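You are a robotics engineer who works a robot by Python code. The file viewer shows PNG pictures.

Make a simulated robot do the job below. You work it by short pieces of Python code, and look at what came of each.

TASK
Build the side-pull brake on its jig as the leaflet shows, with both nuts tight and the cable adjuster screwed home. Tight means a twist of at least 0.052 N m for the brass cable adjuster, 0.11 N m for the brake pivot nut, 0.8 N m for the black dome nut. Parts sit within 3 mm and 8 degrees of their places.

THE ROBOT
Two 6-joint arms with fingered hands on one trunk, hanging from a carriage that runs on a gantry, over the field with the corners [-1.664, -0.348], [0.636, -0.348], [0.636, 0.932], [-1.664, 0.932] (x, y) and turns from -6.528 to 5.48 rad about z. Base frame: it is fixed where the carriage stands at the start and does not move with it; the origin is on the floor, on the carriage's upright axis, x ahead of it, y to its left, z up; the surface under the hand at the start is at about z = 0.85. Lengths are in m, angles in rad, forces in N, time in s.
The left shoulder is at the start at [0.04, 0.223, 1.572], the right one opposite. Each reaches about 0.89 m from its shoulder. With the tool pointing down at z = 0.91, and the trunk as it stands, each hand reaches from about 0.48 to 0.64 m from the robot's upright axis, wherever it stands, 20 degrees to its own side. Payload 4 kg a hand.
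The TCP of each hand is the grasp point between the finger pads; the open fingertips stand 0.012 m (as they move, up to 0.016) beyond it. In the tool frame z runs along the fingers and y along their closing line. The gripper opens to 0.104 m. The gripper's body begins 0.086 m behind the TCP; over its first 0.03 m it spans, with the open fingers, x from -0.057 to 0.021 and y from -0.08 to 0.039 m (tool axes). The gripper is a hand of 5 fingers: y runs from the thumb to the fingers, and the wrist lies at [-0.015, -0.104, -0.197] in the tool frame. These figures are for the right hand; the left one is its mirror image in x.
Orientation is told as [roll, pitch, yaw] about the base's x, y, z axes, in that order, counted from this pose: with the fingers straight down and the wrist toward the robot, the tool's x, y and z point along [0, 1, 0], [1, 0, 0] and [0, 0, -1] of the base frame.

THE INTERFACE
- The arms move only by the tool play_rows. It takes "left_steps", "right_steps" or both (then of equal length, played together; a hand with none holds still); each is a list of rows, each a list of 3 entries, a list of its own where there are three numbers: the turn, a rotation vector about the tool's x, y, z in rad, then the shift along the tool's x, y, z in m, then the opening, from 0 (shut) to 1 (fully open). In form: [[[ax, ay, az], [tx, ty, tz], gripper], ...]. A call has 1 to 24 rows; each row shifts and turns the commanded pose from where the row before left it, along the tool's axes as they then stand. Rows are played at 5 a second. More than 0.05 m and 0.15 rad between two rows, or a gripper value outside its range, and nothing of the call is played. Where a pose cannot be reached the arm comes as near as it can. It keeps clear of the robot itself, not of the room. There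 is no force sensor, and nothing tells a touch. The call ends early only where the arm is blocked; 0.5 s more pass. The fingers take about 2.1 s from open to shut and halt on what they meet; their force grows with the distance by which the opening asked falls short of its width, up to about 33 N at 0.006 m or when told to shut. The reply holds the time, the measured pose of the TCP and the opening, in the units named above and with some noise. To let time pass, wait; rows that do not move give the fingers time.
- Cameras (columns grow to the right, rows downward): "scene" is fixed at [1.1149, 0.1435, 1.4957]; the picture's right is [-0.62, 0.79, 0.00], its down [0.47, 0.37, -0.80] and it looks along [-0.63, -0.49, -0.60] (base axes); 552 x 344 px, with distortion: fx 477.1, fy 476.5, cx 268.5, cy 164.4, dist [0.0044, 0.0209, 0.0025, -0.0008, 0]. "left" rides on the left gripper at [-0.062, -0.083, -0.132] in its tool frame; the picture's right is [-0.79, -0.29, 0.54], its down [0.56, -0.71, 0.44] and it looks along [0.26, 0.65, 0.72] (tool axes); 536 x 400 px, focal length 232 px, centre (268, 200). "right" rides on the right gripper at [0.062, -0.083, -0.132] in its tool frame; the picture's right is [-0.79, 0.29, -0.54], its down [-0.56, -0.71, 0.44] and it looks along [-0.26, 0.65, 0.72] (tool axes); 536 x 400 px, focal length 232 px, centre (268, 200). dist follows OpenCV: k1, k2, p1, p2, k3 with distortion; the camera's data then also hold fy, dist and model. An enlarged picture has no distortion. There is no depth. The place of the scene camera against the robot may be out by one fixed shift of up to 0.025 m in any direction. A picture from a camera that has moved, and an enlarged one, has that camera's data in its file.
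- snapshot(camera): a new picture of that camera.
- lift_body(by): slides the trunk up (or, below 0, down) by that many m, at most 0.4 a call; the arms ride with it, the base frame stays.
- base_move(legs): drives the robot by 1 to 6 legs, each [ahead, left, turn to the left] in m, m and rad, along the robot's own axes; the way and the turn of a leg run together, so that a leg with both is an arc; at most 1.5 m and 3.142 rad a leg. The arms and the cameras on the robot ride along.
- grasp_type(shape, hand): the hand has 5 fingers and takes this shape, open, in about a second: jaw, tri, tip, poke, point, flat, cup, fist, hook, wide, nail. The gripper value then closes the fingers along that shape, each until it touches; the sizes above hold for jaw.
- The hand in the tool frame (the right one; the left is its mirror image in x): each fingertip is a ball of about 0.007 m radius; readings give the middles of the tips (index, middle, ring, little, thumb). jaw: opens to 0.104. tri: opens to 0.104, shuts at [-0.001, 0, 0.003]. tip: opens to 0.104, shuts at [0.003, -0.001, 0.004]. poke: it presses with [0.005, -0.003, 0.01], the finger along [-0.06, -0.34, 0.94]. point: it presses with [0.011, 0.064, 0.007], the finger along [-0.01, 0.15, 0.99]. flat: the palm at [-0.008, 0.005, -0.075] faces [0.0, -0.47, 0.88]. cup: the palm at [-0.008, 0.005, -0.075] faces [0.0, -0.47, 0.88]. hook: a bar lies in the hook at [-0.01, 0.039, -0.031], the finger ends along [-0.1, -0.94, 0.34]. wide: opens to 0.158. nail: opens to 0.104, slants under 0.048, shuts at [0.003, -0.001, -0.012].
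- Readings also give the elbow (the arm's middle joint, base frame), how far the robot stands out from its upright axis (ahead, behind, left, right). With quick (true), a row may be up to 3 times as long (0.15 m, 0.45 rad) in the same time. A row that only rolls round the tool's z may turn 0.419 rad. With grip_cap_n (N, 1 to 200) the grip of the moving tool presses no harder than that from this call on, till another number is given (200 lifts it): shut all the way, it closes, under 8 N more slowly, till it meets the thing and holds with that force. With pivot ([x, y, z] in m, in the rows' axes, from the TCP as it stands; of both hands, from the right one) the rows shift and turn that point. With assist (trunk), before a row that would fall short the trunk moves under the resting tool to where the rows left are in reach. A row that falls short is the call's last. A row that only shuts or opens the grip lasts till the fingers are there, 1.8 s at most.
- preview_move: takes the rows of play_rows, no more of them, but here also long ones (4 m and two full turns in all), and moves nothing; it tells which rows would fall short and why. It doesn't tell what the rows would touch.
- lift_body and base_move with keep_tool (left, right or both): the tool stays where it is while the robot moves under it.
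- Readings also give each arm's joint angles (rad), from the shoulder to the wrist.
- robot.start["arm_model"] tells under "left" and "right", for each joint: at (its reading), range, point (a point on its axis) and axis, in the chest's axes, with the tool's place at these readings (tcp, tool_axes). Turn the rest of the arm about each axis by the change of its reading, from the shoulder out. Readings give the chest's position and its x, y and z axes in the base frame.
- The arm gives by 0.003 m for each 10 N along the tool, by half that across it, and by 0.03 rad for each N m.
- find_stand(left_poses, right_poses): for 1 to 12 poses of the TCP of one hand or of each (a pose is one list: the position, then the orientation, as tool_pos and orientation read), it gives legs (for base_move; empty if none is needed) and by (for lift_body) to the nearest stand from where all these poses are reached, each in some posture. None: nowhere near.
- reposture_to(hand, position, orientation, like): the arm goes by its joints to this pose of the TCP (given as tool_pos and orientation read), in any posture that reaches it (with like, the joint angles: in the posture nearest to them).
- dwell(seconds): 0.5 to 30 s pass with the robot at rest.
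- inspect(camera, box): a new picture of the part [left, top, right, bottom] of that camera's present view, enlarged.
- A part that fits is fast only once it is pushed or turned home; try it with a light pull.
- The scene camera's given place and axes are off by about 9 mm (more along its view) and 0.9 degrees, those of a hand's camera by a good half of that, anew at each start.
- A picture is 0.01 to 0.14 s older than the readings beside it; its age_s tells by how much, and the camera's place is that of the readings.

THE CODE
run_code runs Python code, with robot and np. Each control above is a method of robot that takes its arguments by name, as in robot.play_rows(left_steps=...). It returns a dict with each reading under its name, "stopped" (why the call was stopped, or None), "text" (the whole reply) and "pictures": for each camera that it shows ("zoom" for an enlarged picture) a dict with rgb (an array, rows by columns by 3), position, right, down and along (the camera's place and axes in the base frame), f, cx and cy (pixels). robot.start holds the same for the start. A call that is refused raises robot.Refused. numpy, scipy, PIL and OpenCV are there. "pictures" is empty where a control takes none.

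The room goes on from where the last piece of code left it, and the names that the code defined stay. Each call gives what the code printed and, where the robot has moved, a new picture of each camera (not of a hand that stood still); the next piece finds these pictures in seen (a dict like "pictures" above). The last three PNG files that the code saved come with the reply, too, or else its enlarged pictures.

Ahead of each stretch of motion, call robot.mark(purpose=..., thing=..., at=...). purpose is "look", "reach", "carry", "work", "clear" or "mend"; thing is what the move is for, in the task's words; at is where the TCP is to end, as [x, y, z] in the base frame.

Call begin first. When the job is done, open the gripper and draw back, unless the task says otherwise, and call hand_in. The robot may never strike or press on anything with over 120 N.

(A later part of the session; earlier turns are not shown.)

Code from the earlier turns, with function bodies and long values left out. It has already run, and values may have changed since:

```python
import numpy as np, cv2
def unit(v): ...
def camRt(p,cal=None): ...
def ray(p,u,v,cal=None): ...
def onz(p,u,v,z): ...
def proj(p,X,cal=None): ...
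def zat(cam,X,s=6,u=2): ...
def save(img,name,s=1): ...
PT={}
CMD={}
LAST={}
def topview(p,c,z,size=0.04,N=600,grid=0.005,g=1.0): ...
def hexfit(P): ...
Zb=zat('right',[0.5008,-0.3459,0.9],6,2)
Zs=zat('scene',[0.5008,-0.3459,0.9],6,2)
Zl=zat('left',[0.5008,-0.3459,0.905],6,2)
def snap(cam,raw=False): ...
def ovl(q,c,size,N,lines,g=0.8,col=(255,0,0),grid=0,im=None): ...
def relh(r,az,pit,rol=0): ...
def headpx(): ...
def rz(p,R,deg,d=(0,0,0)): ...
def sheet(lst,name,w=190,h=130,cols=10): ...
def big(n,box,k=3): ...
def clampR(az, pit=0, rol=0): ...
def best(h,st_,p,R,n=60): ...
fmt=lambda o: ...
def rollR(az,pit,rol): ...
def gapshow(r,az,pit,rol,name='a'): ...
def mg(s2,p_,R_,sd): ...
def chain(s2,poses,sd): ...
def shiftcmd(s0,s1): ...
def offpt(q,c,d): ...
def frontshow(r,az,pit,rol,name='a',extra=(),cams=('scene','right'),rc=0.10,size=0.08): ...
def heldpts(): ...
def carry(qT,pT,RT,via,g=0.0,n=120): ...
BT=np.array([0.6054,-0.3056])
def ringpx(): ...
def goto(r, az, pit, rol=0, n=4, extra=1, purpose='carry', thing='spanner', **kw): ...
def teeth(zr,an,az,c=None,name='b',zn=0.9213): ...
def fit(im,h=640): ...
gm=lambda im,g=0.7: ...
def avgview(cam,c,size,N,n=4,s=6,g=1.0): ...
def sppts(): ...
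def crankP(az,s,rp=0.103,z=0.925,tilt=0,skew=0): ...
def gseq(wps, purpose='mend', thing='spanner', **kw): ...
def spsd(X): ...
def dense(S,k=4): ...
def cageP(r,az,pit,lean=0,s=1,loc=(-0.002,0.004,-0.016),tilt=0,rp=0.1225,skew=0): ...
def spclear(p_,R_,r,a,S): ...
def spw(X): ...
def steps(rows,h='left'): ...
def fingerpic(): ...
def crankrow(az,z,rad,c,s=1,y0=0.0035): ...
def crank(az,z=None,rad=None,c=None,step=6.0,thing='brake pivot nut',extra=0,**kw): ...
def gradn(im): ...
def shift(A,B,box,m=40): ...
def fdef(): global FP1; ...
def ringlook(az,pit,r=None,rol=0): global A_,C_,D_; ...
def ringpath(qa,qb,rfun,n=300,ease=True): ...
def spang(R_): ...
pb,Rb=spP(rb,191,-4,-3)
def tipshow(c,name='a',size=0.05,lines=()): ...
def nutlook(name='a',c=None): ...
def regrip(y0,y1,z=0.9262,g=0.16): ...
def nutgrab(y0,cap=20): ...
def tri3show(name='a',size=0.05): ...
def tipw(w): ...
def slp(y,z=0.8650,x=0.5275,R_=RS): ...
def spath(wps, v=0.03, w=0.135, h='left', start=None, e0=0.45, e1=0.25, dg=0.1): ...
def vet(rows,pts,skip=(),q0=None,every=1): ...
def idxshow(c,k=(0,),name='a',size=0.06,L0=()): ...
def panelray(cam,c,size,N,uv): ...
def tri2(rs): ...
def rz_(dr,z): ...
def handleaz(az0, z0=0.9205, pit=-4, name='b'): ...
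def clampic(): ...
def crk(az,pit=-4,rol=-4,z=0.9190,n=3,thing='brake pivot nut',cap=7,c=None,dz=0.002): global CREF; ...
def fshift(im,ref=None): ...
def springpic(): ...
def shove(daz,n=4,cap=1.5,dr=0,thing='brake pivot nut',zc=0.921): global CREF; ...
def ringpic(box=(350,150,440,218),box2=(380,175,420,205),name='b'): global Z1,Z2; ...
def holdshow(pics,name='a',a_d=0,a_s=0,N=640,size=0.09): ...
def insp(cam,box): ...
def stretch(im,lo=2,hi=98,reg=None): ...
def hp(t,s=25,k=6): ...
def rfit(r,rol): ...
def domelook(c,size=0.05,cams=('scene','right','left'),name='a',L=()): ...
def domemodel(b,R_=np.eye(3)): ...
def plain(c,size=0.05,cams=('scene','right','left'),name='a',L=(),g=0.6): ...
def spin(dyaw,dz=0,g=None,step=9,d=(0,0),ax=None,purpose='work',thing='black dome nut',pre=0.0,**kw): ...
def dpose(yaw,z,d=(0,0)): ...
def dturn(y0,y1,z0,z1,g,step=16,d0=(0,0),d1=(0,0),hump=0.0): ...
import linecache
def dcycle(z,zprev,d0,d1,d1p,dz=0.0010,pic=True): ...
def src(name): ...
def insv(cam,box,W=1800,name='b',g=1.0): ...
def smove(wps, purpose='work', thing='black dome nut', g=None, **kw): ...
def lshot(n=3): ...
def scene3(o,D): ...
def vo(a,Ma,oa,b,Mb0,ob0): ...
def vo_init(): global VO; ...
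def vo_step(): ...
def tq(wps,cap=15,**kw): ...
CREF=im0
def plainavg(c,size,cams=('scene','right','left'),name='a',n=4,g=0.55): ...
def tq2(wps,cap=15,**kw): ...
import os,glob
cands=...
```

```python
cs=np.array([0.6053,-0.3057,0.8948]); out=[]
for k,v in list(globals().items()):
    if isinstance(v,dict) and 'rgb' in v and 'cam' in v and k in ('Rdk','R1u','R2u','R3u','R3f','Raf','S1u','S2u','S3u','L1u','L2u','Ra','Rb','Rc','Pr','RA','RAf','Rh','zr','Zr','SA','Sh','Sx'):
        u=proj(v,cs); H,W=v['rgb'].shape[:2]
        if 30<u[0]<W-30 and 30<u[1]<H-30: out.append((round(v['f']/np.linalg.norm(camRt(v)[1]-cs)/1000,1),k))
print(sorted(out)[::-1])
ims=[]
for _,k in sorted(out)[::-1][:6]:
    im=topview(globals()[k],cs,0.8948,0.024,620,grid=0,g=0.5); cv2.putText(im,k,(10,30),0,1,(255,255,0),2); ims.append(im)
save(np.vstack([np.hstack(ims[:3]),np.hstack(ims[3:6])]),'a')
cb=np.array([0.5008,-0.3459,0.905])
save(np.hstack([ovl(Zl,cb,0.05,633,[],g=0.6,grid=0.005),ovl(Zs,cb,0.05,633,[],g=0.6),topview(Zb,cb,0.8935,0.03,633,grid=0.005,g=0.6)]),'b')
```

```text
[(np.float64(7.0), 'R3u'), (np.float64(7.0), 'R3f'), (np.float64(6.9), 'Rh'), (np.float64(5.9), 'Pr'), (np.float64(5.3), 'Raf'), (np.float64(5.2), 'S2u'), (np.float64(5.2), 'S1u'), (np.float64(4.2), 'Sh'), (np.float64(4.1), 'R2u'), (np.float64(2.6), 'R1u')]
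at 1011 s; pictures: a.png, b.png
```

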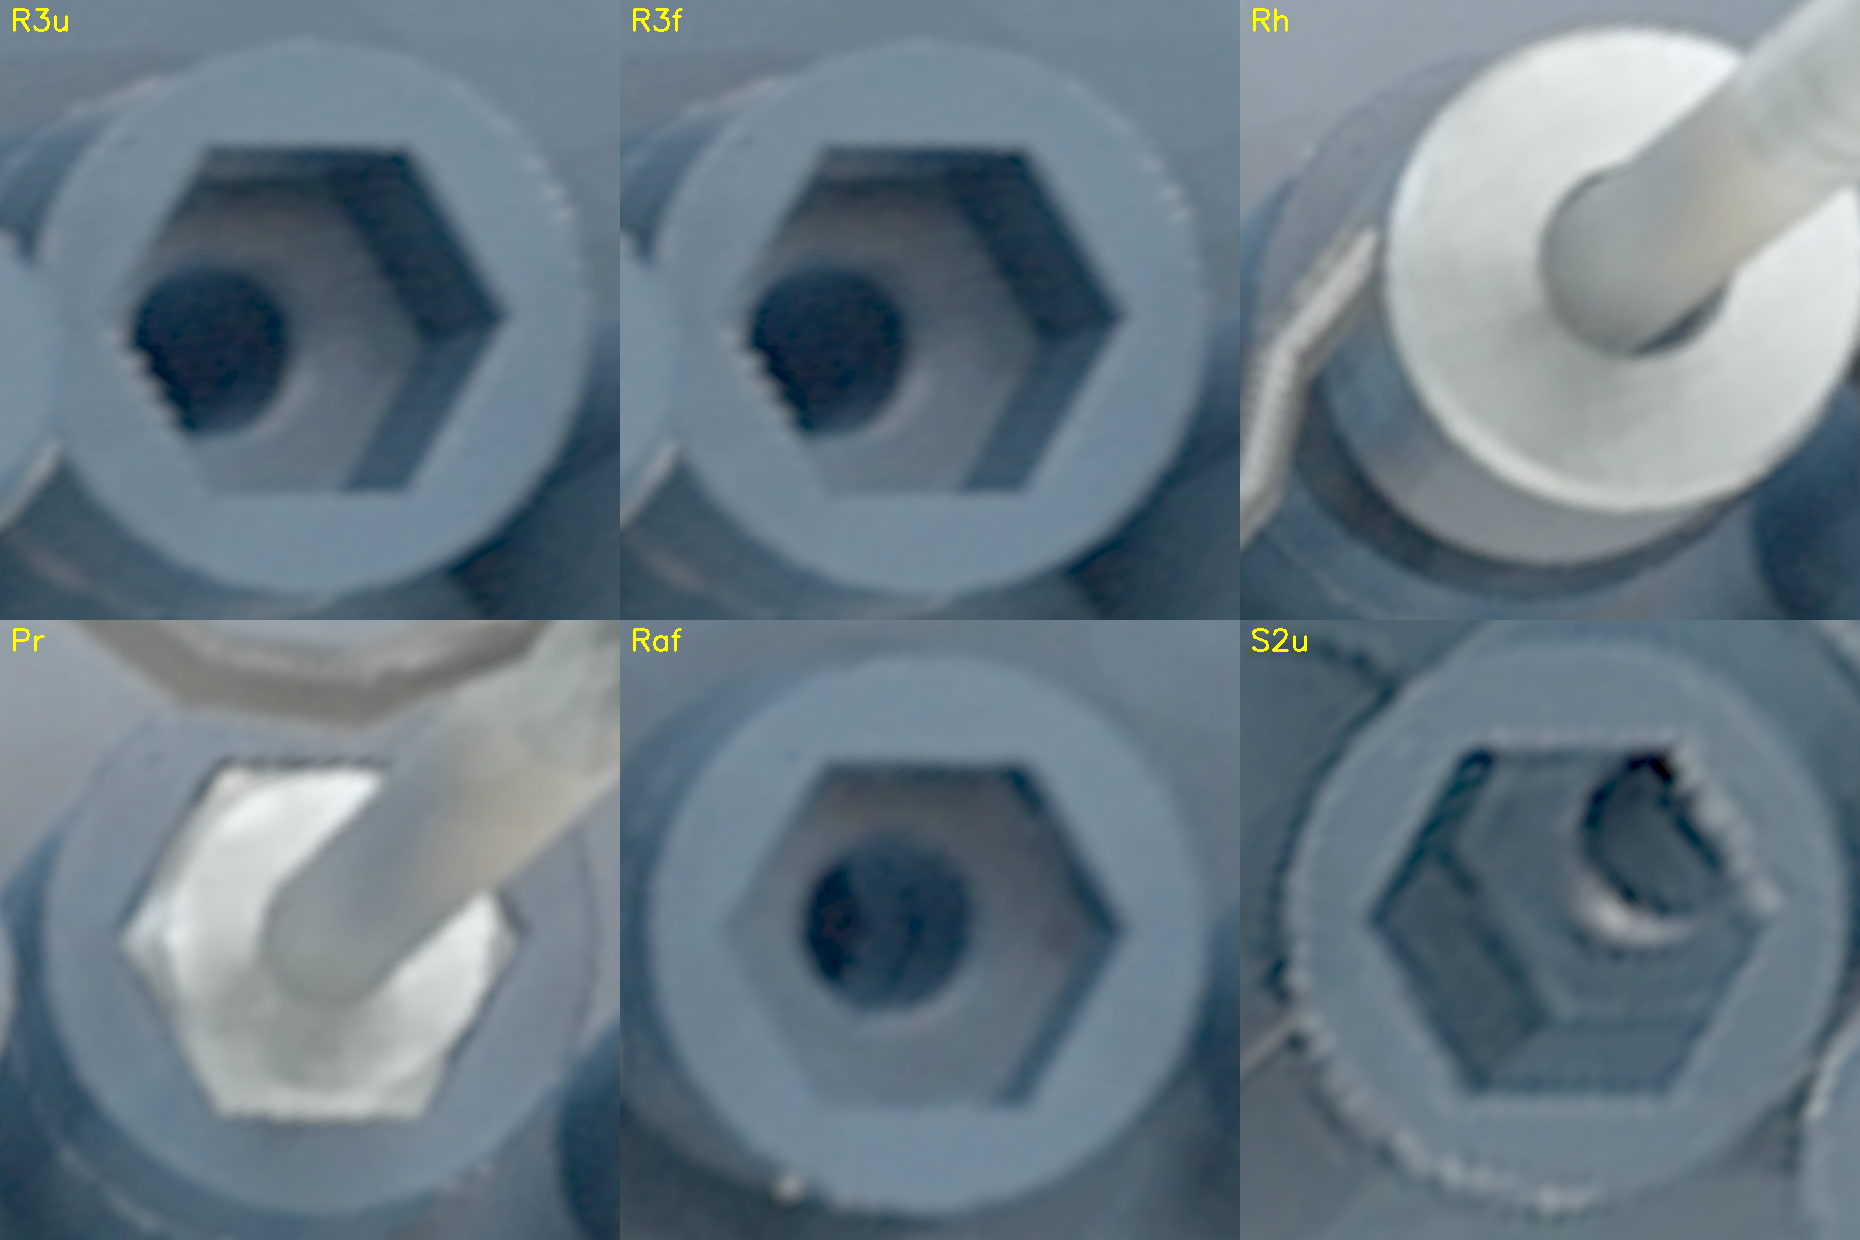

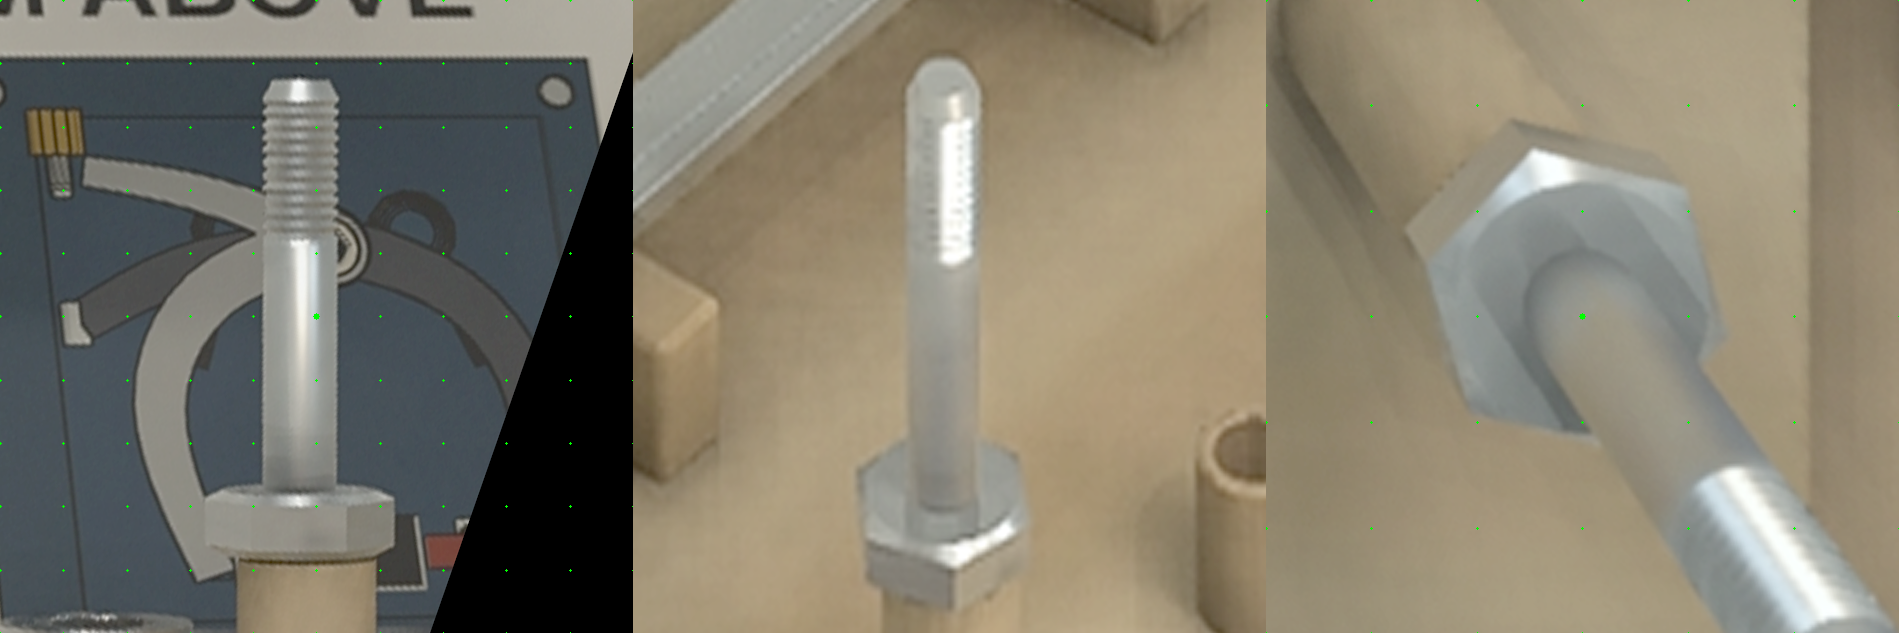

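```python
im1=tq2([((0,0,1.2),2.0,0.5,0,1),((0,0,1.8),0,1.0,0,2),((0,0,0),0,0,0,1)])
```

```text
left t=1012.3 pos [ 0.5224 -0.3617  0.9234] rpy [ -9.7  78.9 117. ] w 0.0004 err mm [3.1 3.5 1.9] deg [-0.11 -0.03  0.15] q [ 0.06 -0.06  1.26 -0.77 -0.93 -1.98] zc 1.474
VO n 601 res 0.23 lag tool xyz mm [-3.91 -2.76 -1.82] rot deg [-0.71  0.55  0.1 ] | reading lag [-1.1  0.3  0.7]
cmd az [214.8   1.8  -1.8] [[-0.0049, 0.0045, 0.0039], [0.0109, 0.0055, 0.0042], [-0.0001, -0.0077, 0.0026]] [[0.8, 2.5], [4.2, 1.1], [0.6, 2.9], [-10.9, -0.1]]
at 1012 s; pictures: scene, left, a.png, b.png
```

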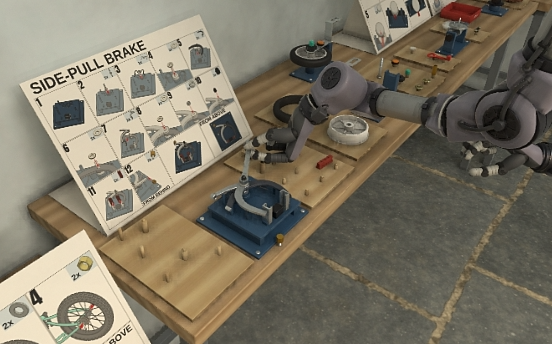

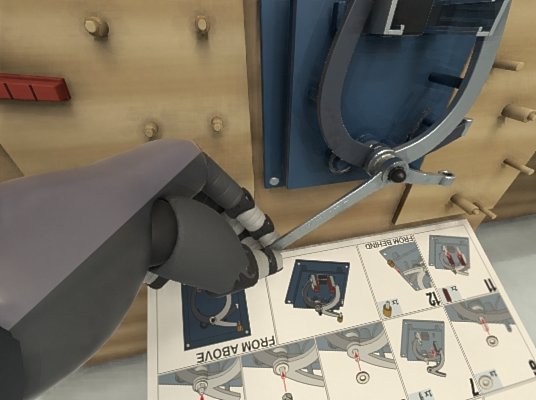

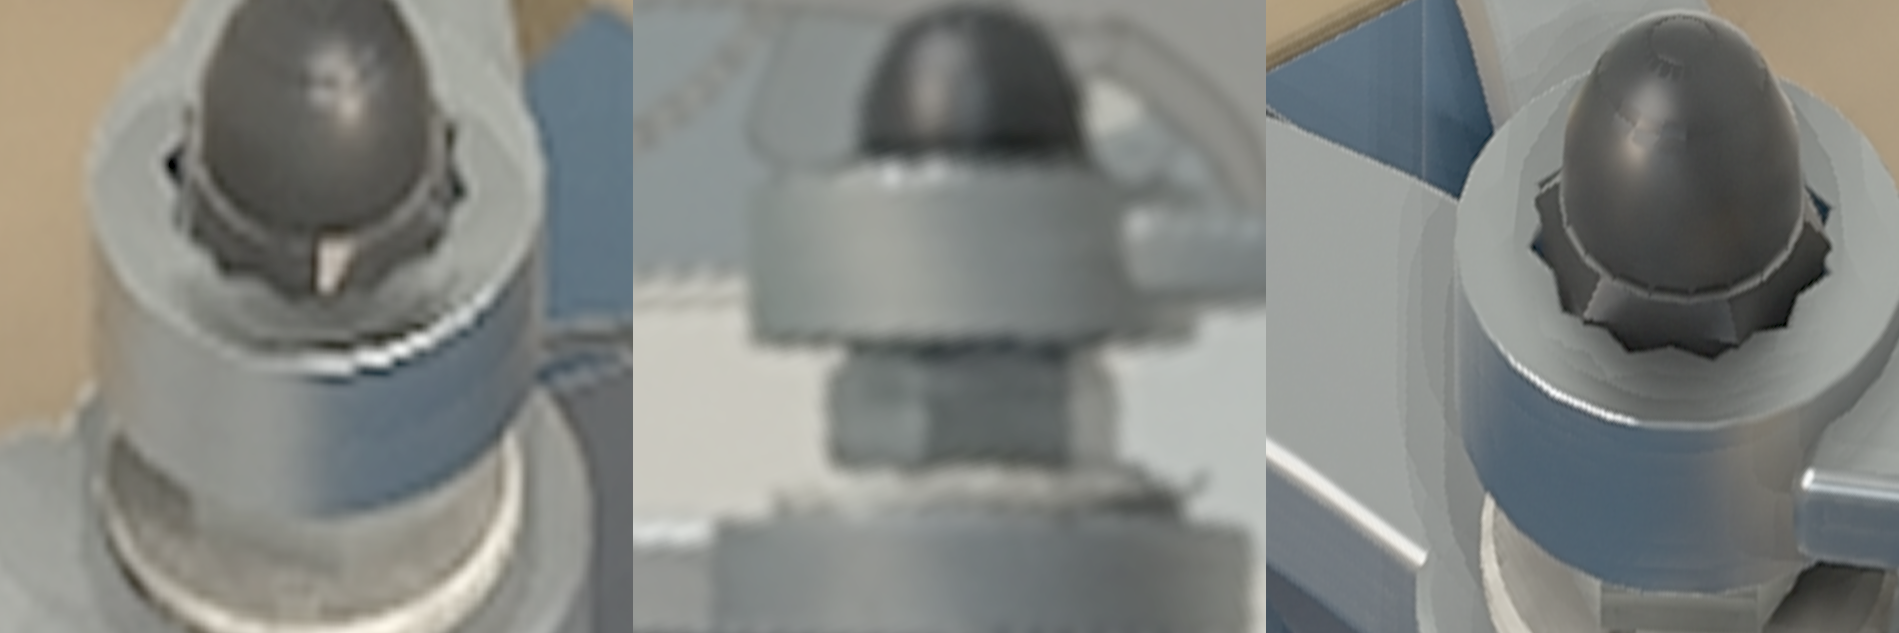

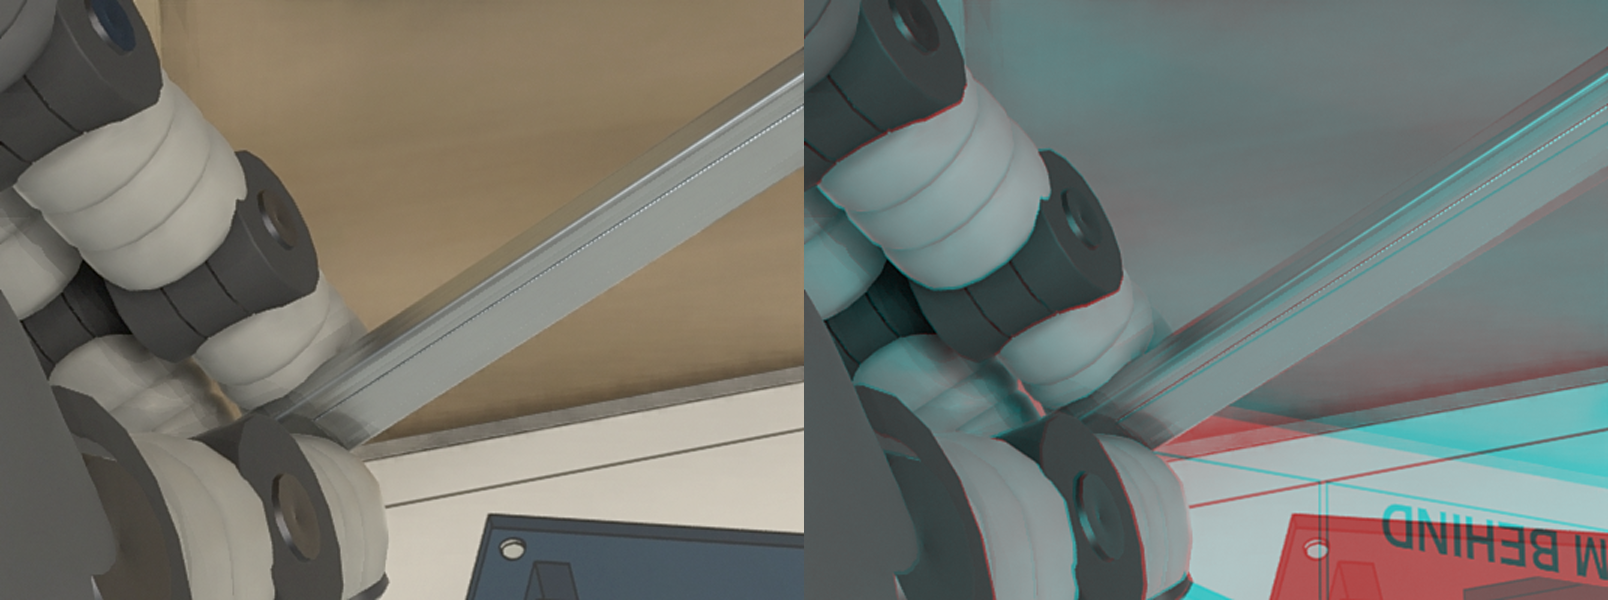

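```python
im1=tq2([((0,0,2.0),0.5,1.0,0,1),((0,0,1.0),-1.5,0.5,0,1),((0,0,0),-13,0,0,4),((0,0,0),0,0,0,1)])
```

```text
left t=1014.2 pos [ 0.5115 -0.3402  0.924 ] rpy [-18.7  78.6  94.3] w 0.0004 err mm [3.2 3.3 2.1] deg [-0.04 -0.28  0.24] q [-0.08 -0.05  1.42 -0.66 -0.82 -2.26] zc 1.4741
VO n 514 res 0.82 lag tool xyz mm [-4.91 -4.2  -3.4 ] rot deg [-1.18  0.7   0.22] | reading lag [-1.2  0.2  0.6]
cmd az [200.8   3.3  -1.8] [[-0.0049, 0.0045, 0.0039], [0.0096, 0.0048, 0.0031], [-0.0007, -0.008, 0.0033]] [[0.9, 2.3], [7.9, 0.2], [0.6, 3.2], [4.0, -13.1]]
at 1014 s; pictures: scene, left, a.png, b.png
```

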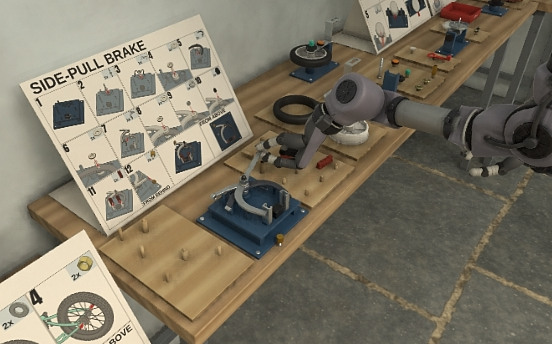

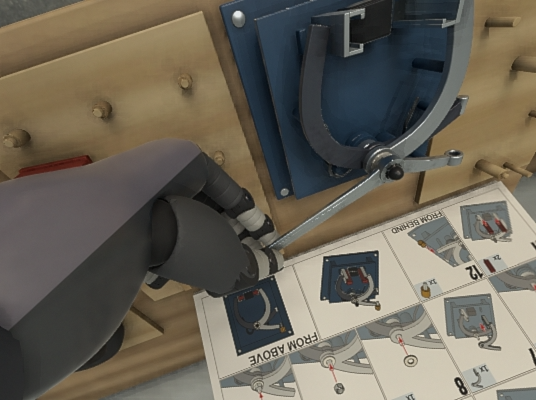

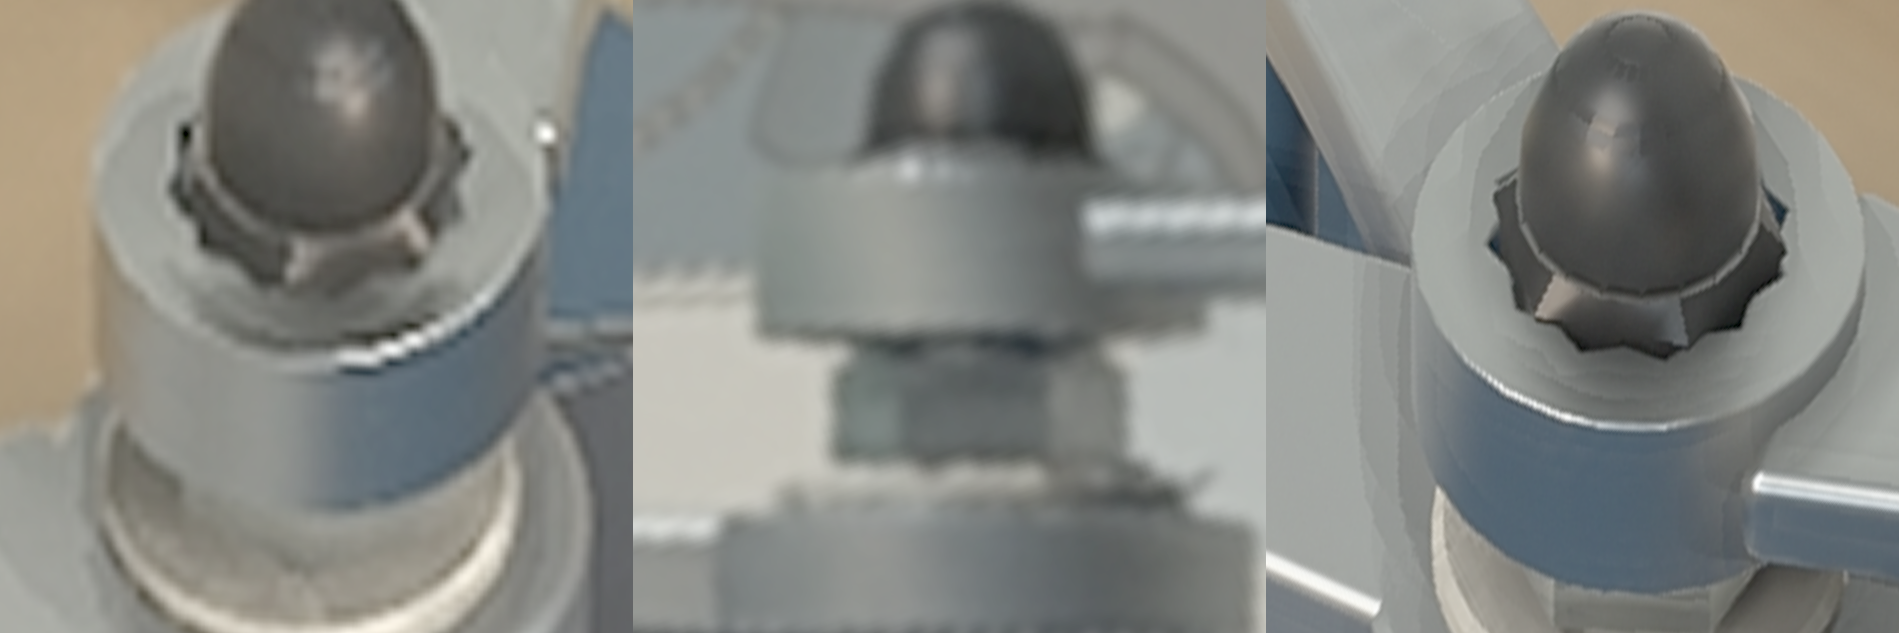

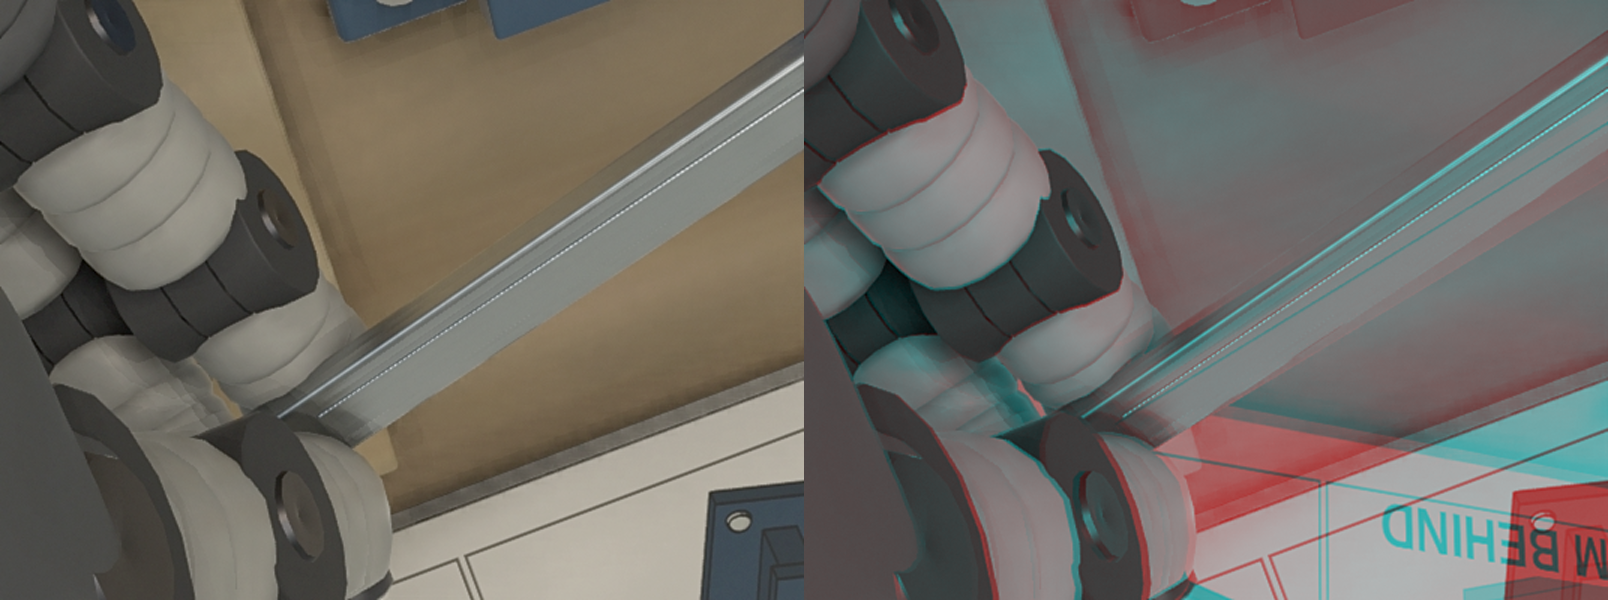

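```python
def seam(name='a',n=8,W=1800):
    c=np.r_[BT,0.8955]; im=np.mean([ovl(zat('right',c,6,2),c,0.028,W,[],g=0.5).astype(float) for _ in range(n)],0)[W//2-330:W//2+270]
    return im.astype(np.uint8)
sm1=seam()
old=[k for k in ('Cr','now','now2','now3','Rx2','Dr','Rr_','qf') if k in globals()]
c=np.r_[BT,0.8955]; o_=[]
for k in old:
    u=proj(globals()[k],c); H,W=globals()[k]['rgb'].shape[:2]; print(k,u.round(),(W,H))
save(sm1,'a')
plainavg(np.r_[BT,0.900],0.04,name='b',n=2)
src('holdshow')
```

```text
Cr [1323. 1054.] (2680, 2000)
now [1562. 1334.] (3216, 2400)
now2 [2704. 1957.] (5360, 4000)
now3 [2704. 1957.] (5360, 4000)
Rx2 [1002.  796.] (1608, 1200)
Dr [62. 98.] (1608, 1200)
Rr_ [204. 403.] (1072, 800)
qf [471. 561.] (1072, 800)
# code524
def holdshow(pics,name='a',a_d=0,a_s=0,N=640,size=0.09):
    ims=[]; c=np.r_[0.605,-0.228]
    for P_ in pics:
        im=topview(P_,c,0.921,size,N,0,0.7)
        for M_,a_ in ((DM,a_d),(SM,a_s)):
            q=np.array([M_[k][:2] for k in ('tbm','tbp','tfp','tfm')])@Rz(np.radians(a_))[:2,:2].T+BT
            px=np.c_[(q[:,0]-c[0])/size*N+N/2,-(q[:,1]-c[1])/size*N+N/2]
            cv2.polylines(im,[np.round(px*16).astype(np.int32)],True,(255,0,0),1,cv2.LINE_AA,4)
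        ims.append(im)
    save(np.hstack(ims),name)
at 1014 s; pictures: a.png, b.png
```

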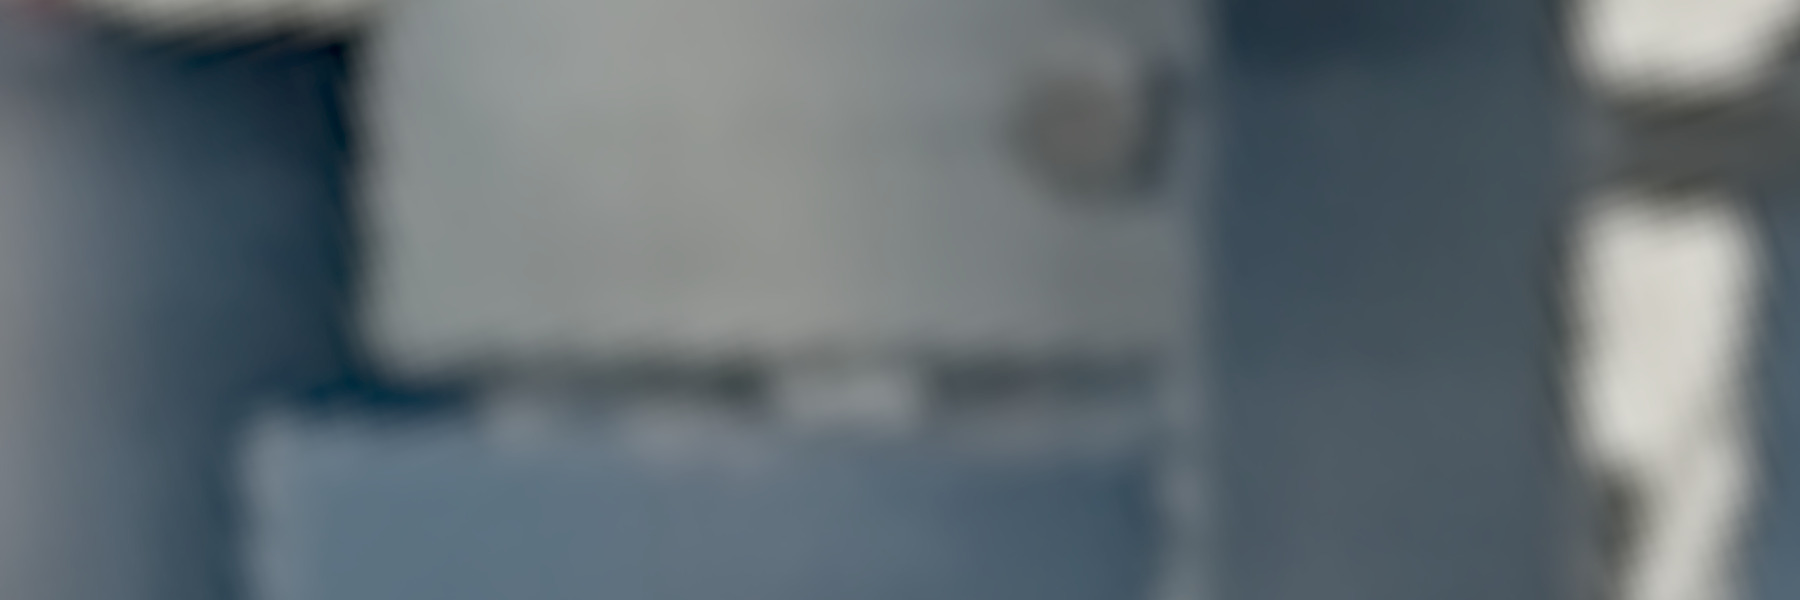

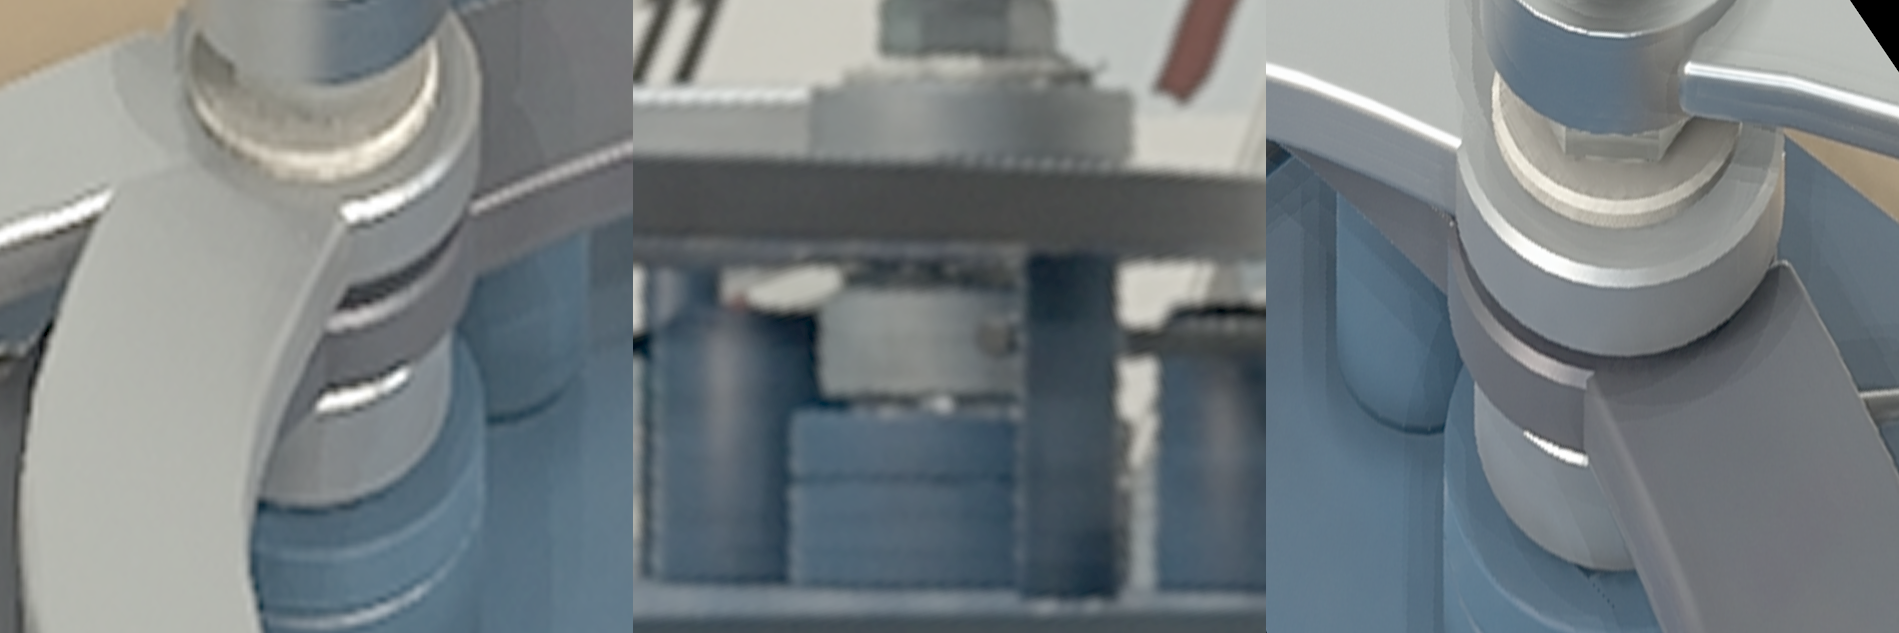

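```python
im1=tq2([((0,0,1.5),2.5,0.9,0,1),((0,0,2.0),1.5,1.1,0,1),((0,0,1.0),-1.5,0.5,0,1),((0,0,0),0,0,0,1)])
```

```text
left t=1015.4 pos [ 0.5132 -0.3446  0.9251] rpy [-29.1  77.5  86.5] w 0.0004 err mm [3.  2.9 3. ] deg [ 0.06 -0.11  0.13] q [-0.04 -0.06  1.37 -0.73 -0.86 -2.21] zc 1.474
VO n 582 res 0.27 lag tool xyz mm [-4.2  -3.85 -2.47] rot deg [-1.16  0.72  0.14] | reading lag [-0.9 -0.8  0.7]
cmd az [203.3   5.8  -1.8] [[-0.0049, 0.0045, 0.0039], [0.0096, 0.0048, 0.0031], [-0.0007, -0.008, 0.0033]] [[0.2, 0.5], [4.7, 3.6], [0.1, 0.5], [-1.4, -15.4]]
at 1017 s; pictures: scene, left, a.png, b.png
```

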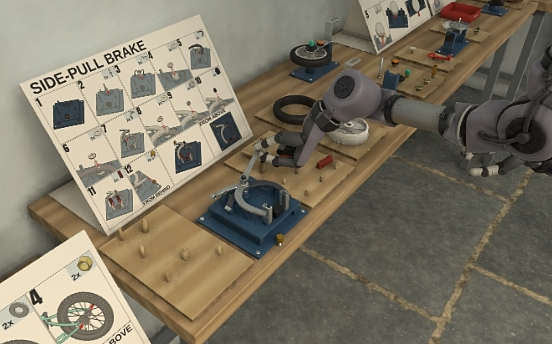

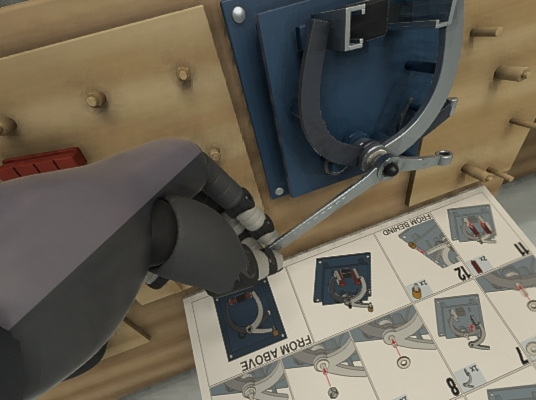

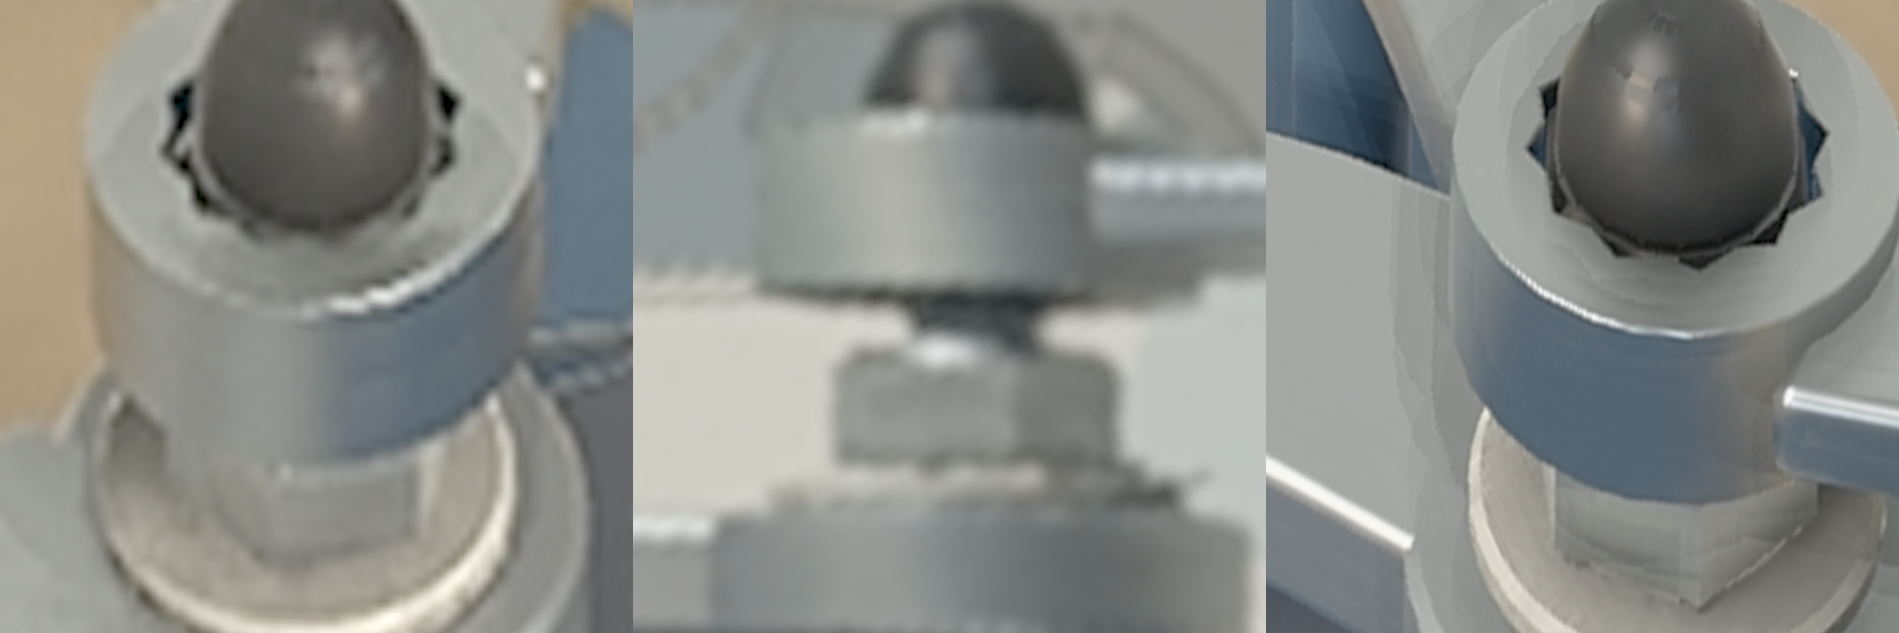

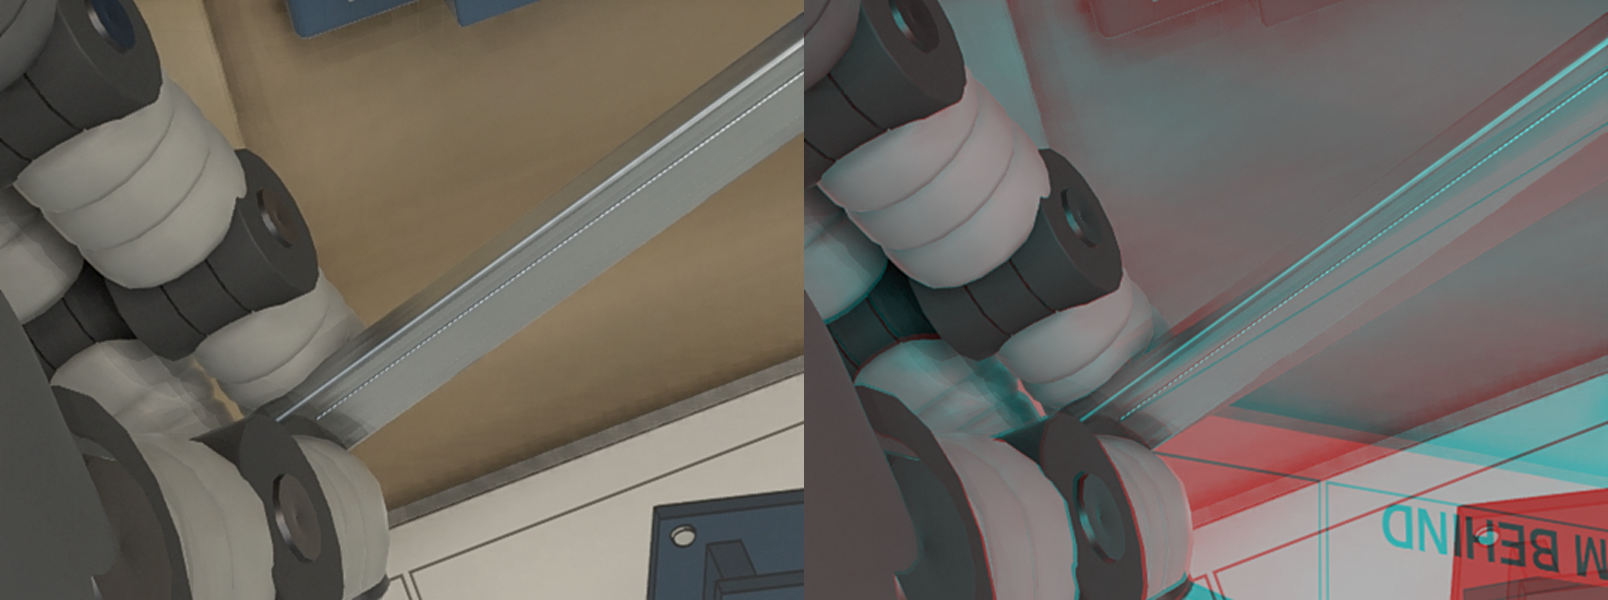

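```python
LBL=np.array([0.8174,-0.4533,0.853]);LBR=np.array([0.403,-0.455,0.853]);LTR=np.array([0.4054,-0.6002,1.1164])
lex=unit(LBR-LBL); ley=LTR-LBR; ley=unit(ley-lex*(ley@lex)); lnr=np.cross(lex,ley)
def lrect(cam,X,size=0.095,N=900,zoom=4.5,n=3,g=0.7):
    gg=(np.arange(N)/N-.5)*size; G=X+gg[None,:,None]*lex-gg[:,None,None]*ley; out=[]
    for _ in range(n):
        p=zat(cam,X,zoom,1); uv=proj(p,G).astype(np.float32); out.append(cv2.remap(p['rgb'],uv[...,0],uv[...,1],cv2.INTER_CUBIC).astype(float))
    return gm(np.mean(out,0).astype(np.uint8),g)
def lhit(cam,u,v):
    o,d=ray(snap(cam),u,v); return o+d*((LBL-o)@lnr)/(d@lnr)
Xf=lhit('left',345,283); X9=lhit('left',330,362); X10=lhit('left',262,385); print(Xf,X9,X10)
save(np.hstack([lrect('left',Xf,0.11,950,4),lrect('scene',Xf,0.11,950,6)]),'a')
X10=X9+lex*0.08
save(np.hstack([lrect('scene',X9,0.09,950,6),lrect('scene',X10,0.09,950,6)]),'b')
save(np.hstack([lrect('right',X9,0.09,950,6),lrect('right',X10,0.09,950,6)]),'c')
```

```text
[ 0.5879 -0.478   0.8962] [ 0.5374 -0.5097  0.9532] [ 0.4631 -0.5079  0.9495]
at 1017 s; pictures: a.png, b.png, c.png
```

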